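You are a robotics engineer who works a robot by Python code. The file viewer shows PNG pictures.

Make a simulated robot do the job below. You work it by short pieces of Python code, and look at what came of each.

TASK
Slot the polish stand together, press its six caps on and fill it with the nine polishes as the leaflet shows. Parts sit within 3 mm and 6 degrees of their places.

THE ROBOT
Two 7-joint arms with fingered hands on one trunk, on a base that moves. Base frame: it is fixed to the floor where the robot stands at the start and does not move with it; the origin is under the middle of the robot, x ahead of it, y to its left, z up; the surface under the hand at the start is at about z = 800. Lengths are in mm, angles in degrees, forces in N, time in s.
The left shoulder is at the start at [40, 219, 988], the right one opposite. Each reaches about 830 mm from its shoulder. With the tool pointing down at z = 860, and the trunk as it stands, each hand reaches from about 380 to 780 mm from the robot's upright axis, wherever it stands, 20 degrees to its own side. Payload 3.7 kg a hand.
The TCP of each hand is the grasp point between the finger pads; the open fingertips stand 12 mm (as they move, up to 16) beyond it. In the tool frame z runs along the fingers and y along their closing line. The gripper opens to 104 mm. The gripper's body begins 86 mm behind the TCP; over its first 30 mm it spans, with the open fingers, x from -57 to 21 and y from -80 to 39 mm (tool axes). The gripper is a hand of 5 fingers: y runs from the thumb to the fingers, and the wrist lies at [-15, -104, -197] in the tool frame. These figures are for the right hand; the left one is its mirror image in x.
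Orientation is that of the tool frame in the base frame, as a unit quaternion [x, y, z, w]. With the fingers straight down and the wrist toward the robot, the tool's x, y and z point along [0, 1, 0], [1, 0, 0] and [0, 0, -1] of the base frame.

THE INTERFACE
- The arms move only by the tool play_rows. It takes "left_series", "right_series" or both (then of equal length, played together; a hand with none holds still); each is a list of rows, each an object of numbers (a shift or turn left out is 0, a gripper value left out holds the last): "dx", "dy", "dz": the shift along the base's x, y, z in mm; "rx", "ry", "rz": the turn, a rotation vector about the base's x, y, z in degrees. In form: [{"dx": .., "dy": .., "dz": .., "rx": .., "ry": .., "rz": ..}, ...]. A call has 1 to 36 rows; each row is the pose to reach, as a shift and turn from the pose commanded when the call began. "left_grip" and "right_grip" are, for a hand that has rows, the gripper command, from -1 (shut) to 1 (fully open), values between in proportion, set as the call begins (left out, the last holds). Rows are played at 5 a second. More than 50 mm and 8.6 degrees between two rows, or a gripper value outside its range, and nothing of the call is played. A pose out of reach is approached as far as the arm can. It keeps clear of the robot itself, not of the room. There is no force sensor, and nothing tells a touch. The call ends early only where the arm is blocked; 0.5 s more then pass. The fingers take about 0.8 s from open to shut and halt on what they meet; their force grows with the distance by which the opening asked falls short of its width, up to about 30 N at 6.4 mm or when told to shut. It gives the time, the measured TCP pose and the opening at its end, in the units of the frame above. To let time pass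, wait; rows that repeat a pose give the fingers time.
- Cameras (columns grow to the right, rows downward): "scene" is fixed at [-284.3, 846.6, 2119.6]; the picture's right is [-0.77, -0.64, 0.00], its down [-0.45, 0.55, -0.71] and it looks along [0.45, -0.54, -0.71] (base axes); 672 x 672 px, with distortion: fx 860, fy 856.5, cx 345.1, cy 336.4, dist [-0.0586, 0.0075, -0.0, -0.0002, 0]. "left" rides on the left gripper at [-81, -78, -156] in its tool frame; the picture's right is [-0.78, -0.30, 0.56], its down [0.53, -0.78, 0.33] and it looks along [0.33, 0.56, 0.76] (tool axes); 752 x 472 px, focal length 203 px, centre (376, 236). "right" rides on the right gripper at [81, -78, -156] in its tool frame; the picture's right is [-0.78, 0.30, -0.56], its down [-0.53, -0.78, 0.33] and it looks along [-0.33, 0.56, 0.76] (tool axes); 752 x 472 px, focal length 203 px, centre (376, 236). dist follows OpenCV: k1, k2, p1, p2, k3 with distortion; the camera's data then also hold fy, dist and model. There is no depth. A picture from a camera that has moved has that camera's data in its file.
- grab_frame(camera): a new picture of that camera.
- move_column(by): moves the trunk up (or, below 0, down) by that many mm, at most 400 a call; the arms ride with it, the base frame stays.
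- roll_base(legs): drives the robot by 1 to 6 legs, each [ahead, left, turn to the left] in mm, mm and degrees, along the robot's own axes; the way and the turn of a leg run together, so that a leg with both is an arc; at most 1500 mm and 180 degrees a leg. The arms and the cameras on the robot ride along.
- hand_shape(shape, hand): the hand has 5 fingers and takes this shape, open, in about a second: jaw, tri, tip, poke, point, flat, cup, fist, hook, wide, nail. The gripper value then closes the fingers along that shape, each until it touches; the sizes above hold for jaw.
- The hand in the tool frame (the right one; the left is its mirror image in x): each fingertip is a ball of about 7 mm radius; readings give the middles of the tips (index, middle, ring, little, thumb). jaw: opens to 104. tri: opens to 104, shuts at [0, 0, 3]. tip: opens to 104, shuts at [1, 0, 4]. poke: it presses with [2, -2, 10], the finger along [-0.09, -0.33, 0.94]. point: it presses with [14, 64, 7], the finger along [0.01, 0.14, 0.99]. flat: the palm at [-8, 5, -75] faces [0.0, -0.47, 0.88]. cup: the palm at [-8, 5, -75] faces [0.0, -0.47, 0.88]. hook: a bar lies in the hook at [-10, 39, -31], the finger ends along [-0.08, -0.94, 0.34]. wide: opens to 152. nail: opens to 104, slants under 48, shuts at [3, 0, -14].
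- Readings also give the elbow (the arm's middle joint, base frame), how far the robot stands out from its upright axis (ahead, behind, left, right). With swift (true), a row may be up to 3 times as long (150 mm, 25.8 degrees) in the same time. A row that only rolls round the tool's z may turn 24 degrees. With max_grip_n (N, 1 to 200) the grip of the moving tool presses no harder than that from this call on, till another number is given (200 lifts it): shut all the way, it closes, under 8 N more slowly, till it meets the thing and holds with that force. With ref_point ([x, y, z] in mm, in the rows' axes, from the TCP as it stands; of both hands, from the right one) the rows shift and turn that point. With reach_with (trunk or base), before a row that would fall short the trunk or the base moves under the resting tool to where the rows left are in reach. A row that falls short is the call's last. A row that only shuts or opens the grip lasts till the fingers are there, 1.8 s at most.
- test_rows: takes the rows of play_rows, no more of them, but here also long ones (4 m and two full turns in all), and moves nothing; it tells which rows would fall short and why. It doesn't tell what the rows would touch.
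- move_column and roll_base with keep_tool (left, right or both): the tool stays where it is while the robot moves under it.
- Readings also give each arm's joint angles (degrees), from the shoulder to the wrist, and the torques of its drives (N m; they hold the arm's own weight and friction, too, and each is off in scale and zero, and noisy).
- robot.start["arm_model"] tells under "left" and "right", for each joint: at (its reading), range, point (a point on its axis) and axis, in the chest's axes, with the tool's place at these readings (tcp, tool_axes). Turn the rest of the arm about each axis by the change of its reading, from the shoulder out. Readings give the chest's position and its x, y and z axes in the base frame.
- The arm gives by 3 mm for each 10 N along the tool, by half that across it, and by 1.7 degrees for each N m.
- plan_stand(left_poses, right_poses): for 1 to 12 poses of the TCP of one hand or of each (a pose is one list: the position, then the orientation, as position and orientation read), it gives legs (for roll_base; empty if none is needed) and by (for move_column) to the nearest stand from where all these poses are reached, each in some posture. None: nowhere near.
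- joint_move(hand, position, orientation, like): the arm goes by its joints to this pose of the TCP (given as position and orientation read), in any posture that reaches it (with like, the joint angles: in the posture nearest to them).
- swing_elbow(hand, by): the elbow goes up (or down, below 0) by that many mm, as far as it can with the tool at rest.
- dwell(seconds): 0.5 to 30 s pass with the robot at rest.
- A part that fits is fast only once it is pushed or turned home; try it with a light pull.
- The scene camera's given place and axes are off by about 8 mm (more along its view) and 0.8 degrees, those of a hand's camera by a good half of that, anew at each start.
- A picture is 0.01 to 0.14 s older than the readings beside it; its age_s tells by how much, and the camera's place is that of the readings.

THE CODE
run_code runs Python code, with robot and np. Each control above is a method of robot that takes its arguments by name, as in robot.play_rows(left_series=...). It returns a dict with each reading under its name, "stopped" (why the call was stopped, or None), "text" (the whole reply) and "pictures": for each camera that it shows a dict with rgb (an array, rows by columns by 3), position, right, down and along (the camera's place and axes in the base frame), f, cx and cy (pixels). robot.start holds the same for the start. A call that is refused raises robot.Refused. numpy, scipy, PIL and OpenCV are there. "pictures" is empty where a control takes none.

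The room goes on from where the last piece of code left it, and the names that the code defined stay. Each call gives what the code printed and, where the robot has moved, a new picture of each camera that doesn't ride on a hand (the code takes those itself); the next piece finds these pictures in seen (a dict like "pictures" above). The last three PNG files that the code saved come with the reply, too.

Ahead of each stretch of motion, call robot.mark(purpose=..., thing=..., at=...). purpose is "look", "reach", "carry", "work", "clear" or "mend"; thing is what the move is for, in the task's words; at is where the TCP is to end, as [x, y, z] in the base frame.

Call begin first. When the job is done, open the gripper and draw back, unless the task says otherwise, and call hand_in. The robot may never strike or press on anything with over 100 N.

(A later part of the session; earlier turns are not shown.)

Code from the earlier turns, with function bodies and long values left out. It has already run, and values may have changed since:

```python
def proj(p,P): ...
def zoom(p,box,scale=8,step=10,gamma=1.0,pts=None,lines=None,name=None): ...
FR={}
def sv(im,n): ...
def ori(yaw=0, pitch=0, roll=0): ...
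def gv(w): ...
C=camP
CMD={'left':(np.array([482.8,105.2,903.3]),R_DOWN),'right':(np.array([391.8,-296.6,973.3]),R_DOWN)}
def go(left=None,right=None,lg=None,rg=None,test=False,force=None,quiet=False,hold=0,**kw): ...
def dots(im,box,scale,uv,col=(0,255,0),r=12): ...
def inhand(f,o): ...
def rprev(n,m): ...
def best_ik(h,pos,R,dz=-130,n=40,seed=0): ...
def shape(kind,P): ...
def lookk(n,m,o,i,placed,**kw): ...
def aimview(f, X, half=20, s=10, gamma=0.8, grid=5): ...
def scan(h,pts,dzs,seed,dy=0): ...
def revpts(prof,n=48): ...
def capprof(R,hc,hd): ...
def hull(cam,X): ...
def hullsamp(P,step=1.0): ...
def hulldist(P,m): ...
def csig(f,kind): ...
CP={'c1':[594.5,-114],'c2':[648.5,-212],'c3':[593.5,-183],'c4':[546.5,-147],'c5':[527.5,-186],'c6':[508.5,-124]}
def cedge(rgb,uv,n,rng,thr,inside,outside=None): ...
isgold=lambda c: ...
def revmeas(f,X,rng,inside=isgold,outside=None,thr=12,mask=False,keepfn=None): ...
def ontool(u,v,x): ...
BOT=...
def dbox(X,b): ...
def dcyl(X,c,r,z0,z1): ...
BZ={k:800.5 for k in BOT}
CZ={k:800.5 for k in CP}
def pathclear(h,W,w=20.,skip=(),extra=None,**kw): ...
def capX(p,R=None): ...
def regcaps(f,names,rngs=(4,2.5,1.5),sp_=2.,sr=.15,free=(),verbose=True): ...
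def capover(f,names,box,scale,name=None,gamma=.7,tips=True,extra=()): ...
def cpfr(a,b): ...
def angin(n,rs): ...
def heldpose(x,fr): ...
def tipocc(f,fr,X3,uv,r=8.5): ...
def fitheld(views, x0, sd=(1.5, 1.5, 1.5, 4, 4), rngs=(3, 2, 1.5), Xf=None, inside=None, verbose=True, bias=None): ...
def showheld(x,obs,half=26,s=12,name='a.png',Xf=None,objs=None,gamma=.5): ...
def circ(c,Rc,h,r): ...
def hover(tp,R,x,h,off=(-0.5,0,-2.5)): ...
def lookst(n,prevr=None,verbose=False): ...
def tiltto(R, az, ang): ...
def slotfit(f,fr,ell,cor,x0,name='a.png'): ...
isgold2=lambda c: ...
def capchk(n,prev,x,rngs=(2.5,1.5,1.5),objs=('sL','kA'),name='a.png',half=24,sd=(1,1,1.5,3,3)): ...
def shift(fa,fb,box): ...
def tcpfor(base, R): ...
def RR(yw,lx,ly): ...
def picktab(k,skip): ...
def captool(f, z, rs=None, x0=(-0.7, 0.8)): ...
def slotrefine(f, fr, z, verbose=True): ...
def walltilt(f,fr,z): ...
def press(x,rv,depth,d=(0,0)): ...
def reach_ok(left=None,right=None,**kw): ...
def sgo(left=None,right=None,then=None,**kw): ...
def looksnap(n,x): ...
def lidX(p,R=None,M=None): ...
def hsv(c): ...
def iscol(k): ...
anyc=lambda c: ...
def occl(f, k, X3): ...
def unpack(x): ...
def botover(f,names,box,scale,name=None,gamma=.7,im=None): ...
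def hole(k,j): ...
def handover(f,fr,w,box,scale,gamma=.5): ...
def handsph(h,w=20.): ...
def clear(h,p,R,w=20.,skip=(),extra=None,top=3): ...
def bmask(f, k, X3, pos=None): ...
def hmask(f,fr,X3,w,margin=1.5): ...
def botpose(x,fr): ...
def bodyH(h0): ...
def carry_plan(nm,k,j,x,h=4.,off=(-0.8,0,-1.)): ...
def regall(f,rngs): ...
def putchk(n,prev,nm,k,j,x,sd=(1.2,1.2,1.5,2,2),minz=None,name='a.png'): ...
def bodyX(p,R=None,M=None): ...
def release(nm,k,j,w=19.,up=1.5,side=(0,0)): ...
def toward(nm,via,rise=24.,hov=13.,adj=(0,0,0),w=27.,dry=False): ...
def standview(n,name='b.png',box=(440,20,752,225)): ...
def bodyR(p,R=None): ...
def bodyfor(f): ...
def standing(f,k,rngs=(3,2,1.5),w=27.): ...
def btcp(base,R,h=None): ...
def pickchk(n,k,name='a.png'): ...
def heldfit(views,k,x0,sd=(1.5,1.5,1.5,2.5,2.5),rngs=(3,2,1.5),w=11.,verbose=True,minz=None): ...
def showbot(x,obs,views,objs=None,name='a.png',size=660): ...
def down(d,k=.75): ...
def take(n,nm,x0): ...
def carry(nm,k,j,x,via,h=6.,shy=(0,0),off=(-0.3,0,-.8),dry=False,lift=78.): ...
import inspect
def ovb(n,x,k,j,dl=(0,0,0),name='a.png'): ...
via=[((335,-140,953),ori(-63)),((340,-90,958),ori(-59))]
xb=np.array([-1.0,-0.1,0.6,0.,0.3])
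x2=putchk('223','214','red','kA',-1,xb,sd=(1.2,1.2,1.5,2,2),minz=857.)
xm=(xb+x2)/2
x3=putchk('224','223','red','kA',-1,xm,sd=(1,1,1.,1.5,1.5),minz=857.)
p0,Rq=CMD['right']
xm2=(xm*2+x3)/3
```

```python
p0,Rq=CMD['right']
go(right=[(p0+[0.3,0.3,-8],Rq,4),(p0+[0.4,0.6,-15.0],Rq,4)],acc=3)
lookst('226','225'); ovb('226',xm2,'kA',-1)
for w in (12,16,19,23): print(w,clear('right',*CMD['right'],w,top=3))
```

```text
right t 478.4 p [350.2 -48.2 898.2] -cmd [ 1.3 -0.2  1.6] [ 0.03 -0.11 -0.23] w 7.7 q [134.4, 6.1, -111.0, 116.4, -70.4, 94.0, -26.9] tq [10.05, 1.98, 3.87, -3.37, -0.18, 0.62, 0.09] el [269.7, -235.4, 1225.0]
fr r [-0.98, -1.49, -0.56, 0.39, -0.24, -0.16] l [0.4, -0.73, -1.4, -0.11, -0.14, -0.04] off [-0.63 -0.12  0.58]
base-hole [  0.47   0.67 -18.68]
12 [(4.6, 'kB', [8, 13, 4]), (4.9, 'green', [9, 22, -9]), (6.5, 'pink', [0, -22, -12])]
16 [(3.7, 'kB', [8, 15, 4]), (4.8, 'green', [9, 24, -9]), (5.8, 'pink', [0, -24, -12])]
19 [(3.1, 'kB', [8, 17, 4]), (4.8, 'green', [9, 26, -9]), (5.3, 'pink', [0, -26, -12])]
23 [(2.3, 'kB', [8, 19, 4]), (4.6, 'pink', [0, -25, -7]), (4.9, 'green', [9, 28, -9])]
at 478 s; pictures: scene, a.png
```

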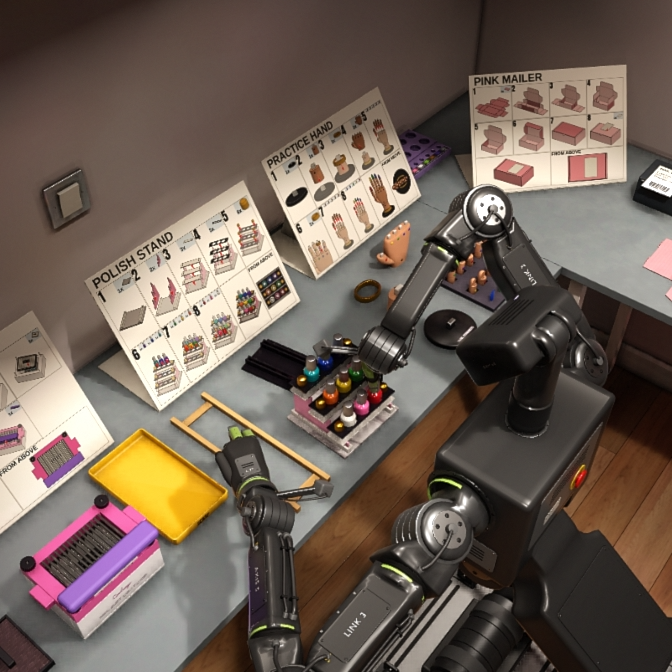

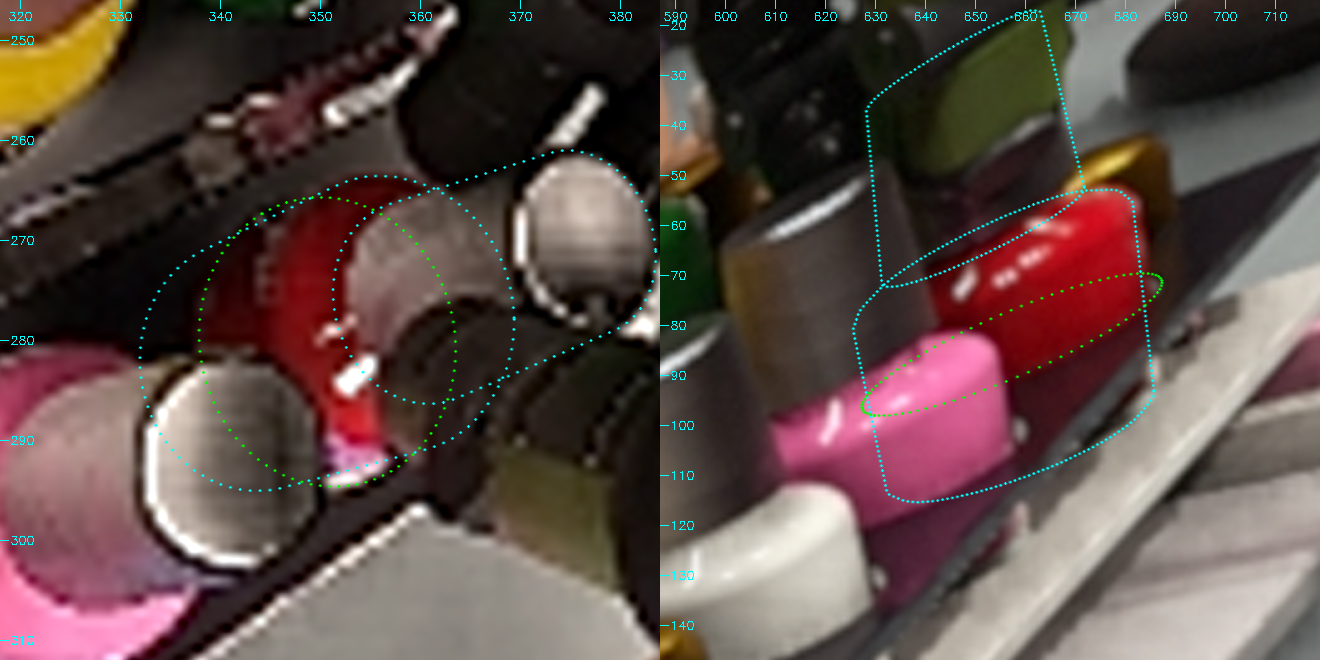

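```python
release('red','kA',-1,w=18,up=0.5,side=(-0.4,0))
p0,Rq=CMD['right']
W=[(p0+[-0.5,0.2,6],Rq,6),(p0+[-2,0,32],Rq,14),(np.array([338,-75,965.]),ori(-58),35),(np.array([335,-140,985.]),ori(-58),35)]
pathclear('right',W,w=22)
robot.mark(purpose='clear',thing='polish stand',at=[335.,-140.,985.])
sgo(right=W,rg=gv(22))
lookst('227'); standview('227')
f='r227'; c=proj(C(f),np.array([[394,-11,890.]]))[0]; print(c)
box=(int(c[0]-125),int(c[1]-110),int(c[0]+125),int(c[1]+110))
im=zoom(FR[f],box,4,gamma=.7); sv(im.copy(),'c.png')
for k in BOT:
    dots(im,box,4,hullsamp(hull(C(f),lidX(np.r_[BOT[k],BZ[k]]))[0])[0],(0,255,0))
for k in CP: dots(im,box,4,hullsamp(hull(C(f),capX(np.r_[CP[k],CZ[k]]))[0])[0],(0,255,255))
sv(im,'a.png')
```

```text
right t 479.9 p [349.2 -48.3 897.7] -cmd [ 0.7 -0.3  0.6] [ 0.03 -0.11 -0.23] w 15.8 q [134.3, 6.0, -111.0, 116.5, -70.3, 94.0, -26.8] tq [10.57, 1.94, 3.71, -3.82, -0.25, 0.67, 0.12] el [272.6, -233.6, 1226.9]
1red 5red 13gre 22gre 46gre 73gre 89gre 97gre
8 rows every row is in reach
right t 482.0 p [ 336.7 -139.5  986. ] -cmd [1.7 0.5 1. ] [ 0.17 -0.19  0.16] w 19.7 q [145.2, 26.2, -108.2, 122.8, -66.4, 103.5, -40.0] tq [8.57, -1.05, 3.44, -4.53, -0.5, 0.67, 0.07] el [210.9, -338.6, 1245.9]
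fr r [-1.42, -1.67, -1.29, 0.52, -0.23, -0.04] l [0.29, -0.36, -1.53, -0.15, -0.21, -0.06] off [-1.64  0.7  -0.78]
[178.02786159 303.82779415]
at 482 s; pictures: scene, b.png, c.png, a.png
```

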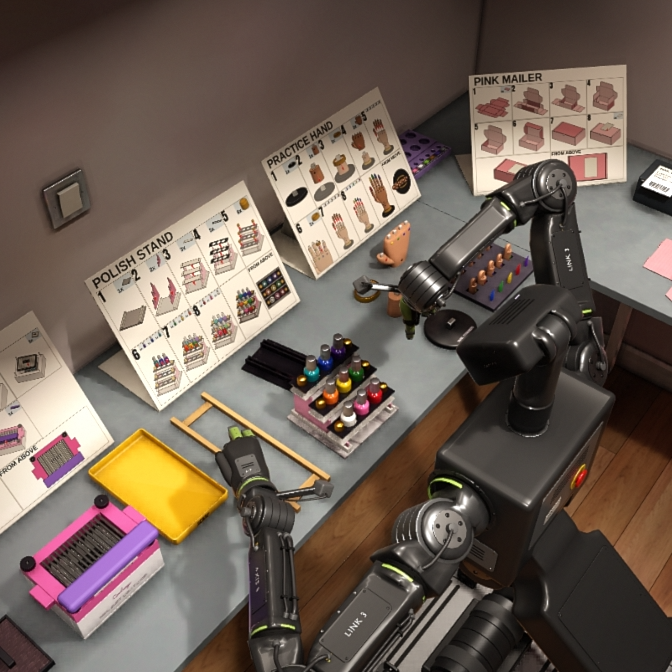

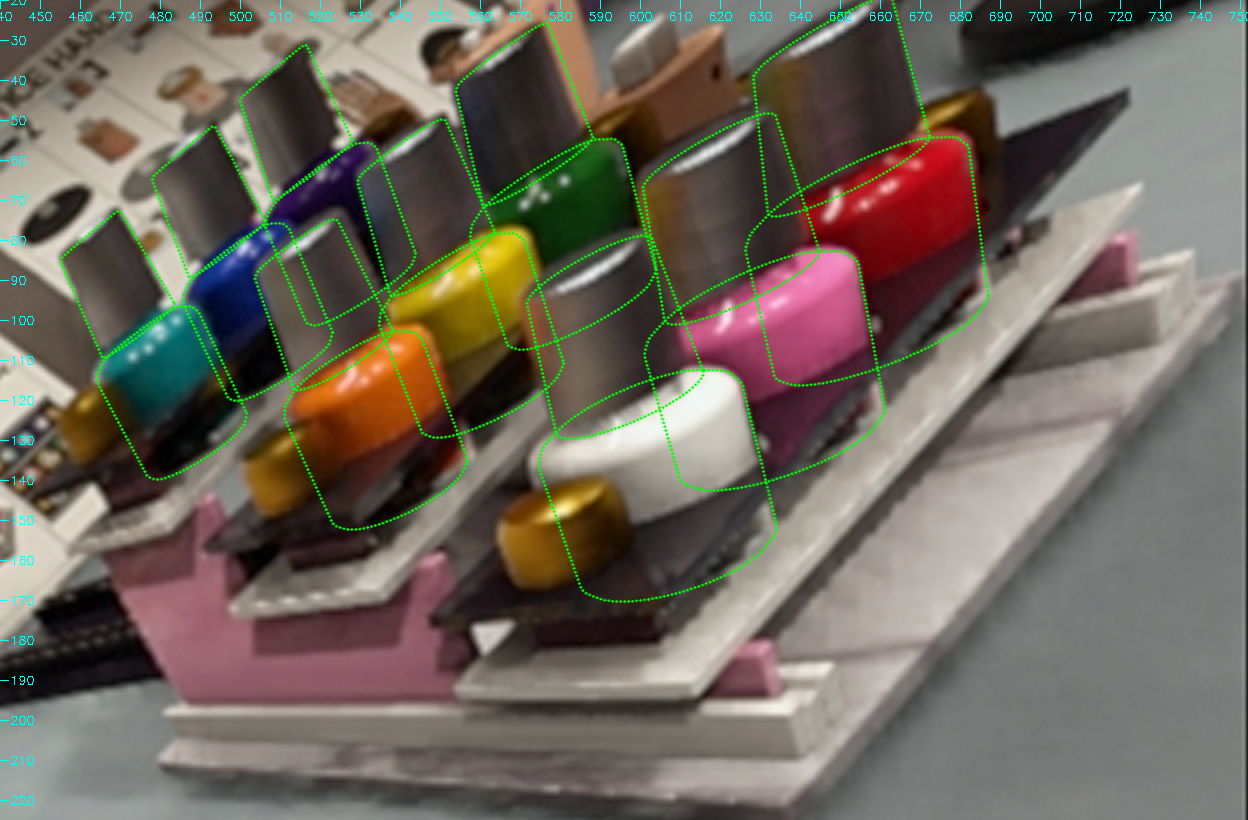

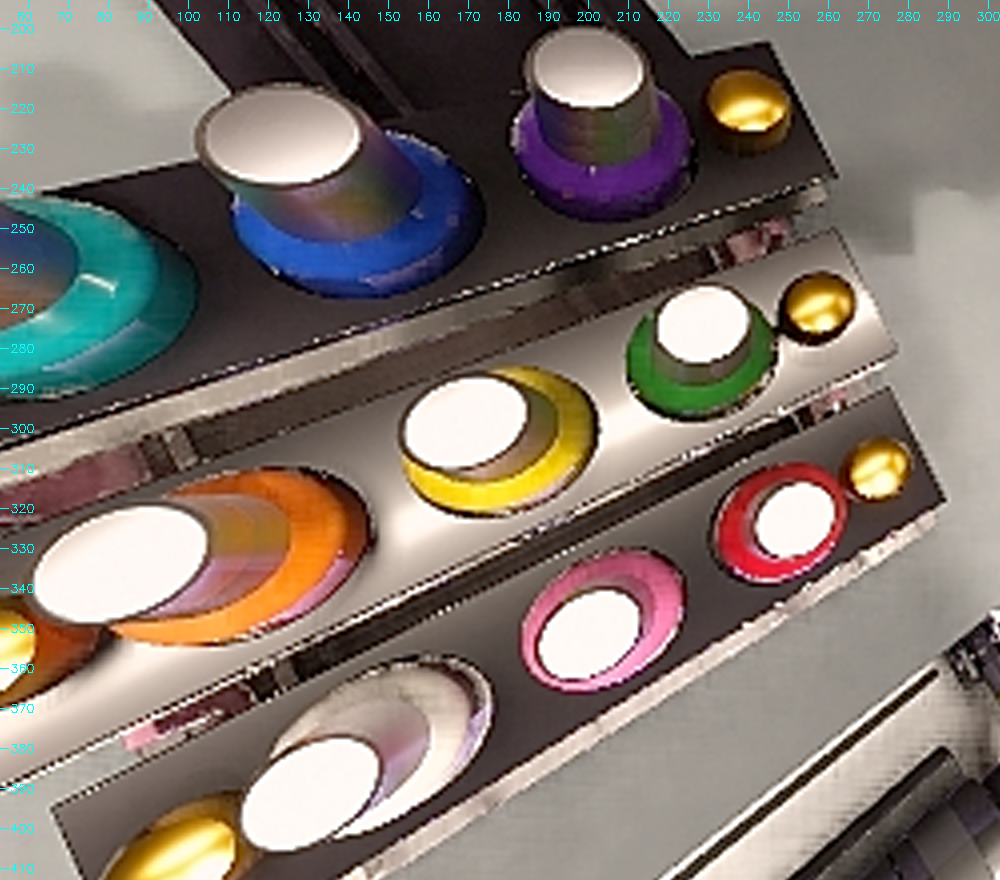

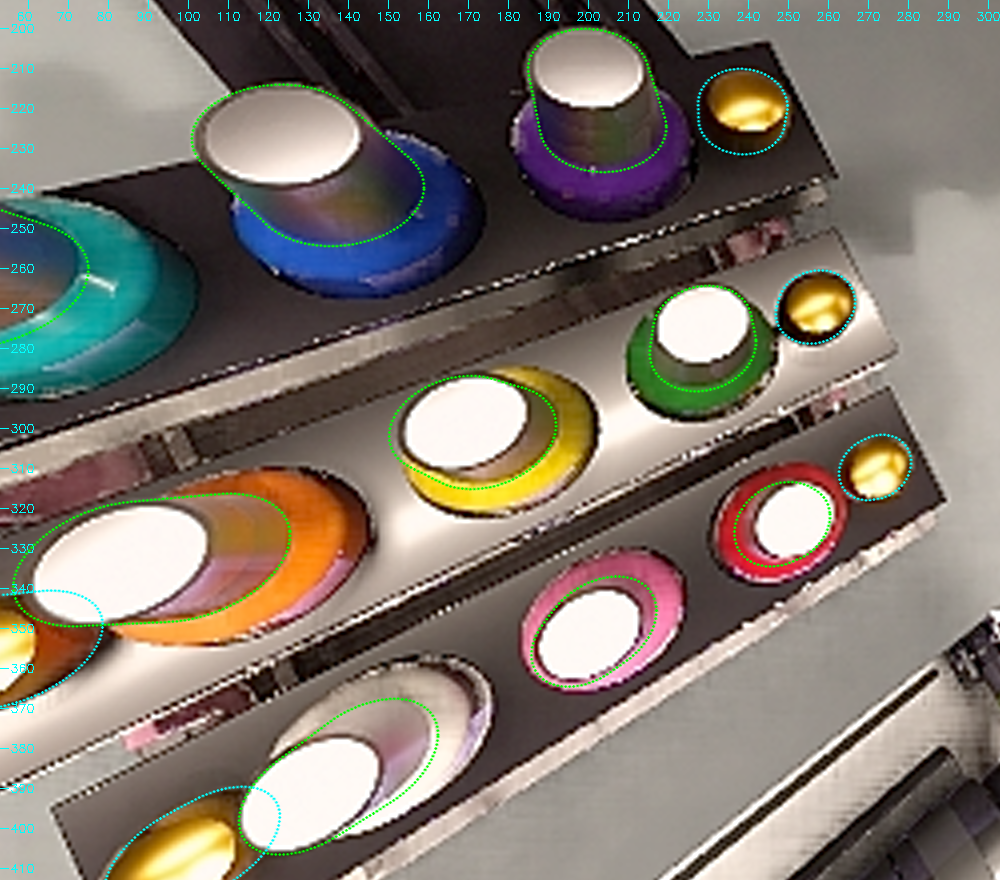

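```python
sv(zoom(FR['l227'],(0,0,752,472),2,gamma=.9),'a.png')
sv(zoom(FR['l227'],(385,85,475,185),9,gamma=.8),'b.png')
s=robot.grab_frame(camera='scene')['pictures']['scene']
from PIL import Image
im=Image.fromarray(np.asarray(s['rgb']).astype('uint8')).crop((140,250,420,470)).resize((1260,990),Image.LANCZOS); im.save('c.png')
```

```text
at 482 s; pictures: a.png, b.png, c.png
```

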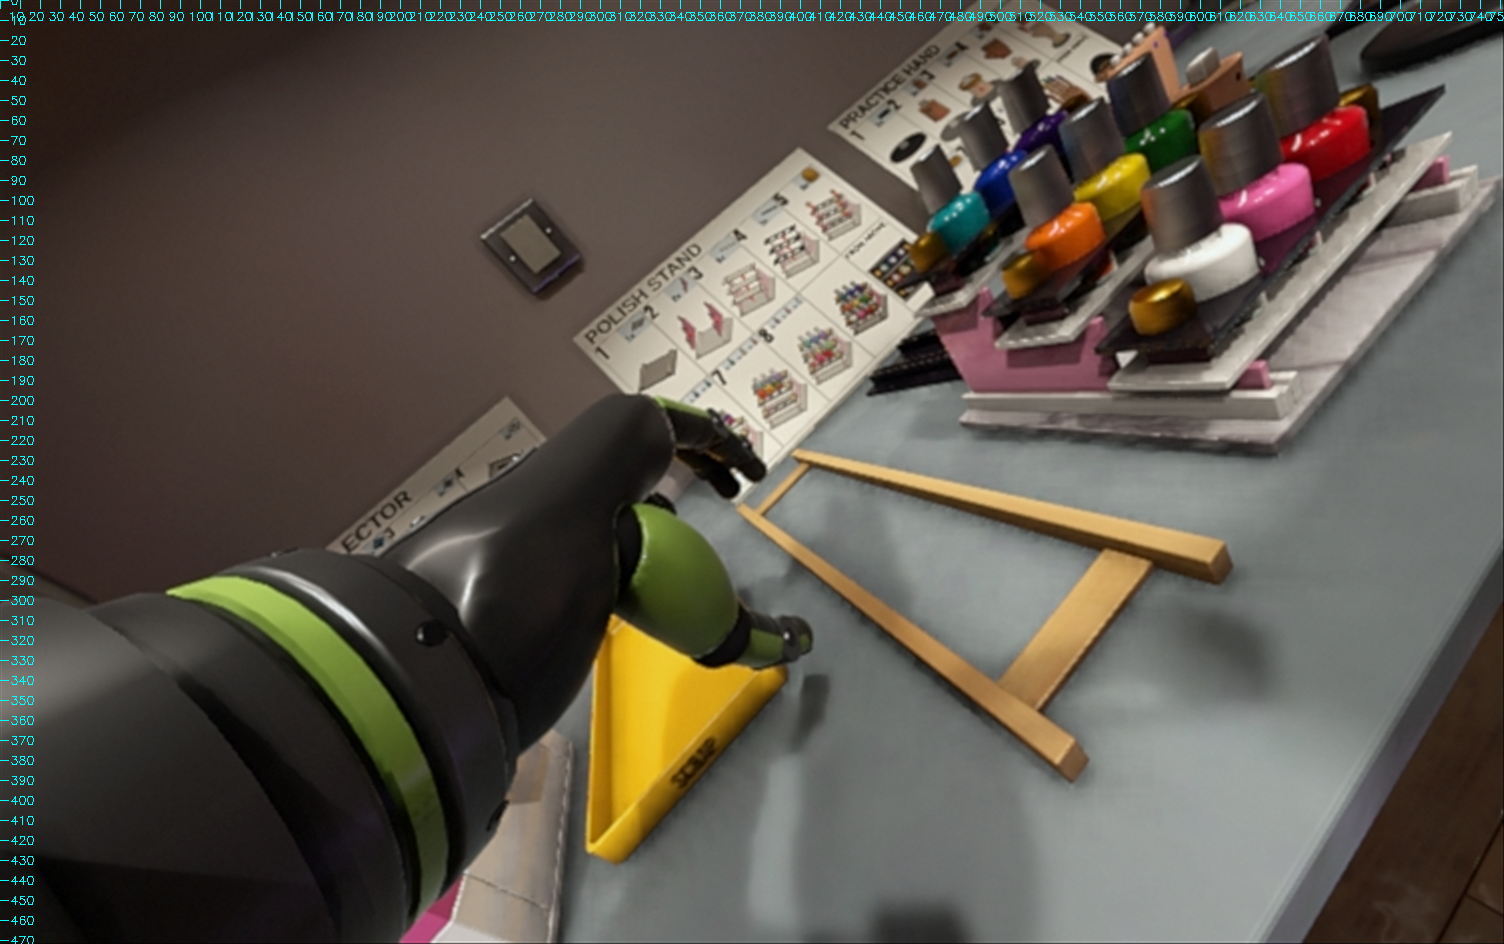

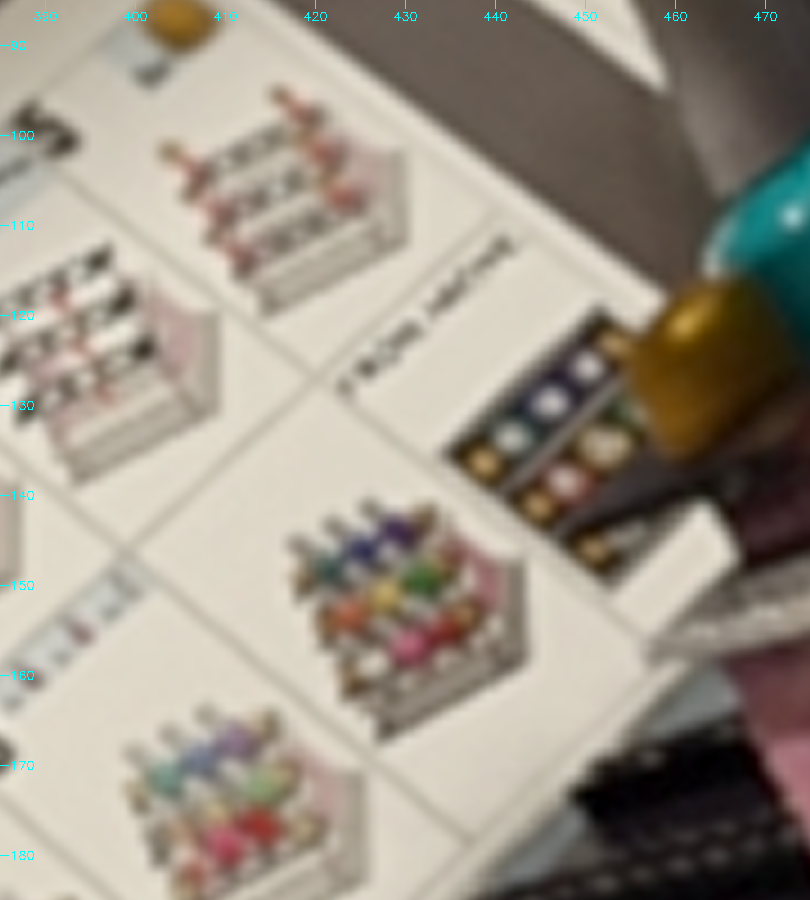

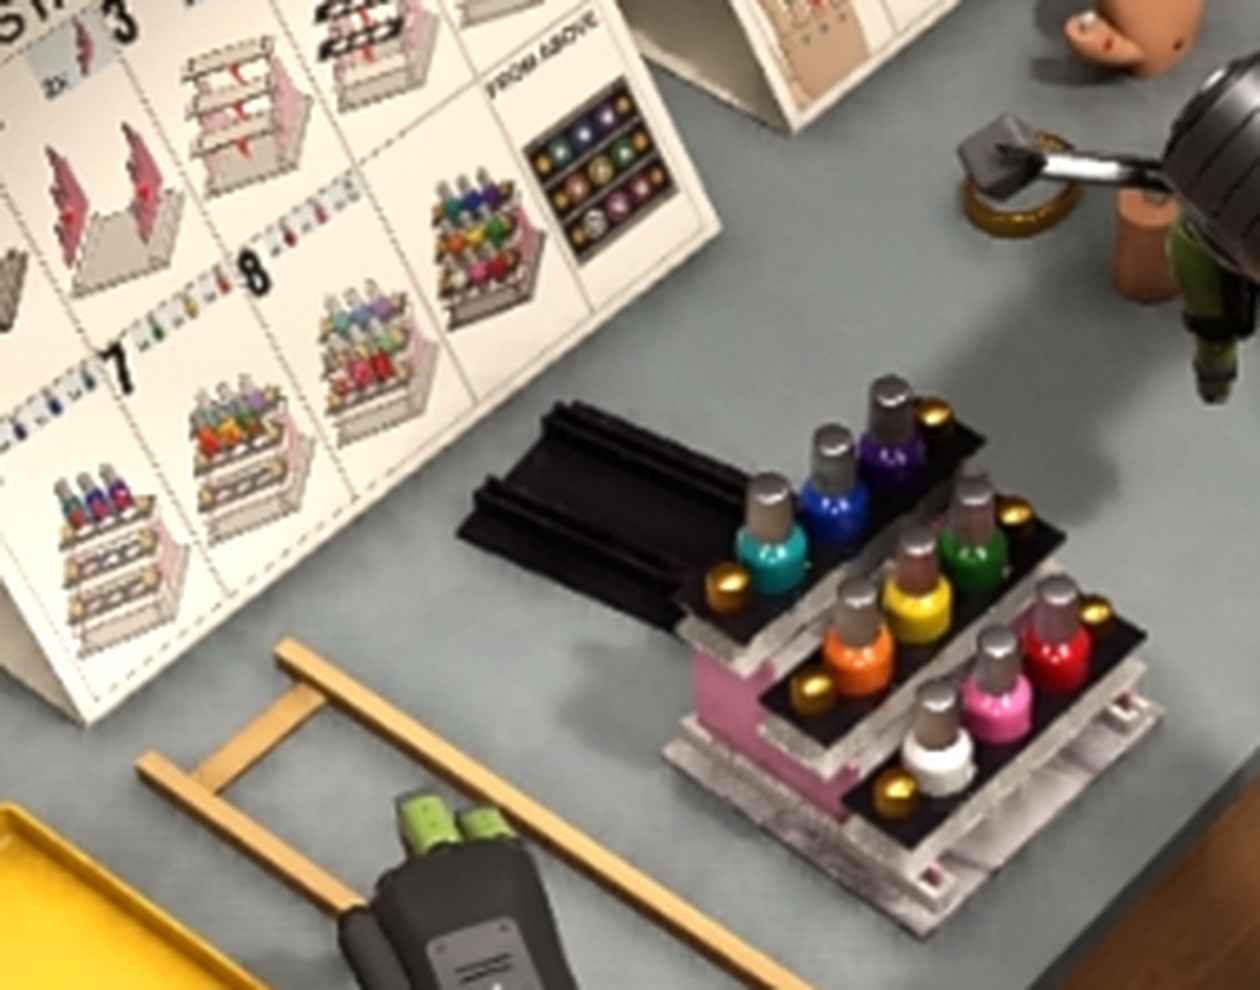

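```python
pl,Rl=CMD['left']; pr,Rr=CMD['right']
WL=[(pl+[-25,35,85],Rl,30)]; WR=[(pr+[0,-75,20],ori(-60),28)]
pathclear('left',WL,w=104); pathclear('right',WR,w=104)
print(reach_ok(left=WL,right=WR))
```

```text
135kC 147kC 162kC 175kC 182s2
97red 116red 135red 144gre
5 rows every row is in reach
True
at 482 s; pictures: scene
```

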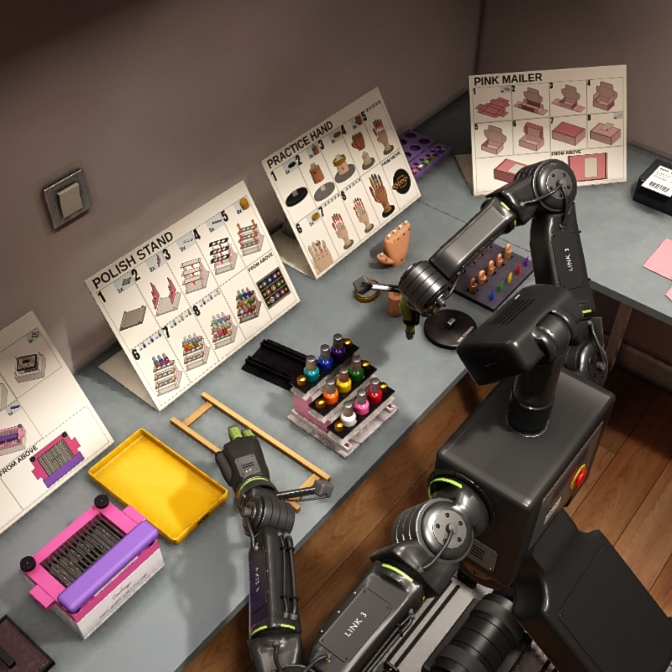

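```python
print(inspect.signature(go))
robot.mark(purpose='clear',thing='polish stand',at=[float(v) for v in WR[0][0].round()])
sgo(left=WL,right=WR,lg=1.,rg=1.)
lookst('228')
f='l228'; c=proj(C(f),np.array([[394,-11,880.]]))[0]
box=(int(c[0]-130),int(c[1]-95),int(c[0]+130),int(c[1]+95)); im=zoom(FR[f],box,4,gamma=.8)
for k in BOT: dots(im,box,4,hullsamp(hull(C(f),lidX(np.r_[BOT[k],BZ[k]]))[0])[0],(0,255,0))
for k in CP: dots(im,box,4,hullsamp(hull(C(f),capX(np.r_[CP[k],CZ[k]]))[0])[0],(0,255,255))
sv(im,'a.png')
f='r228'; c=proj(C(f),np.array([[394,-11,890.]]))[0]
box=(max(0,int(c[0]-150)),int(c[1]-130),max(0,int(c[0]-150))+300,min(472,int(c[1]+150))); im=zoom(FR[f],box,3,gamma=.7)
for k in BOT: dots(im,box,3,hullsamp(hull(C(f),lidX(np.r_[BOT[k],BZ[k]]))[0])[0],(0,255,0))
for k in CP: dots(im,box,3,hullsamp(hull(C(f),capX(np.r_[CP[k],CZ[k]]))[0])[0],(0,255,255))
sv(im,'b.png')
```

```text
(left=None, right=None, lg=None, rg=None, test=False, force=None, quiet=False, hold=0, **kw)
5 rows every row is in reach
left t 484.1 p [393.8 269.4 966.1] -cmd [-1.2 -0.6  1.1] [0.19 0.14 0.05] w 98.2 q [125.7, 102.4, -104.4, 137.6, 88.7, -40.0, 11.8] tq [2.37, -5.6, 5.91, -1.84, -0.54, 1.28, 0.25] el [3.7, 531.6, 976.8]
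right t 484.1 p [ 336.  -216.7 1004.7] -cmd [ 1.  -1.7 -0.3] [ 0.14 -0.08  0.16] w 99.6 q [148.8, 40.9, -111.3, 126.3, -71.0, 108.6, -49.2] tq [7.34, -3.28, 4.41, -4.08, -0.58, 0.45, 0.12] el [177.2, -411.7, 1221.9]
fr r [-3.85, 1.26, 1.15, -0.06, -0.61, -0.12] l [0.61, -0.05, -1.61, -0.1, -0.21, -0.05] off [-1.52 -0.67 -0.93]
at 484 s; pictures: scene, a.png, b.png
```

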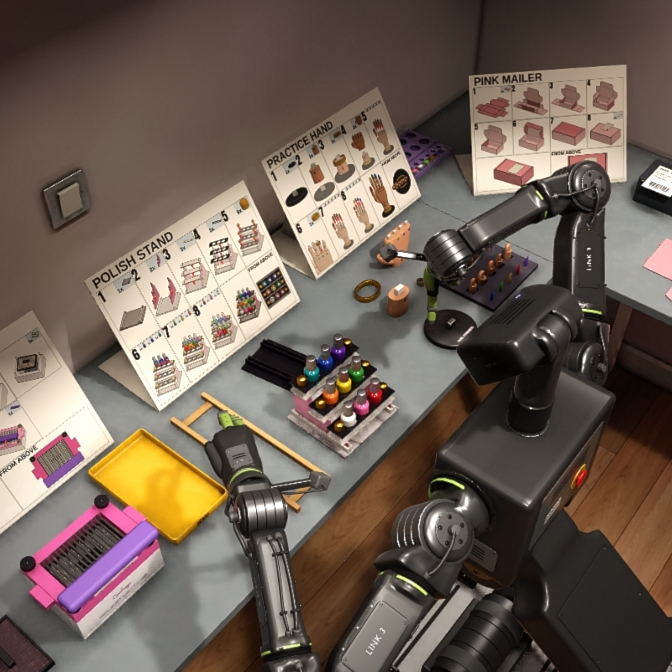

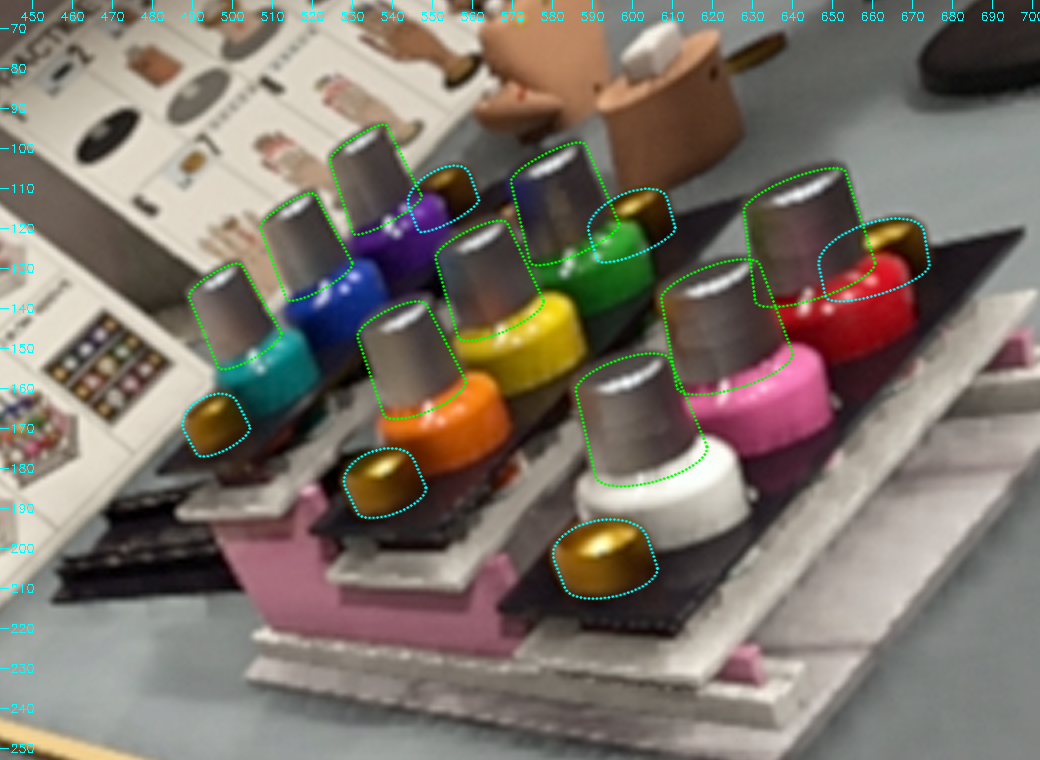

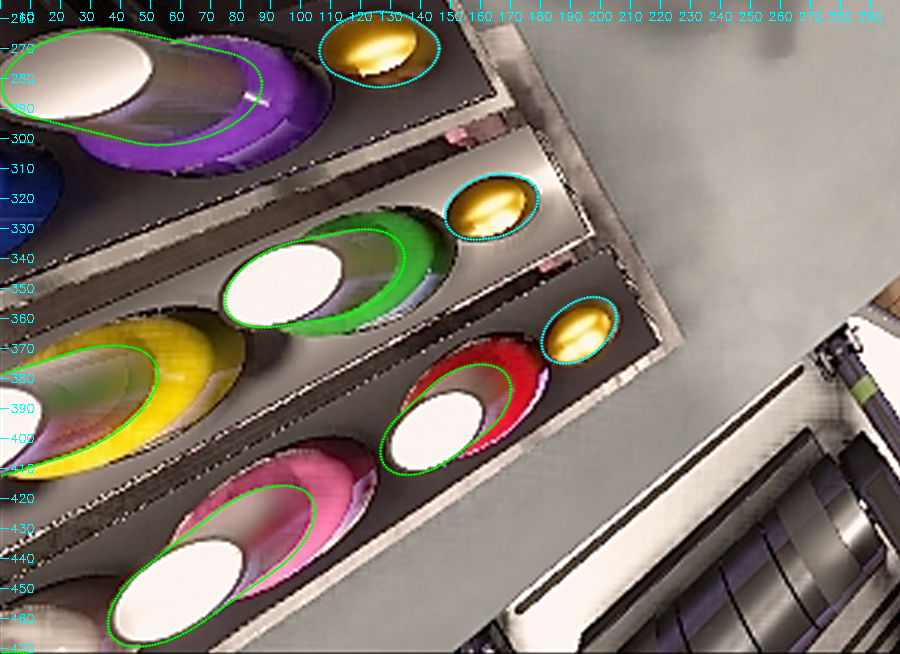

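Request:
hand_in()

```text
Handed in.
```

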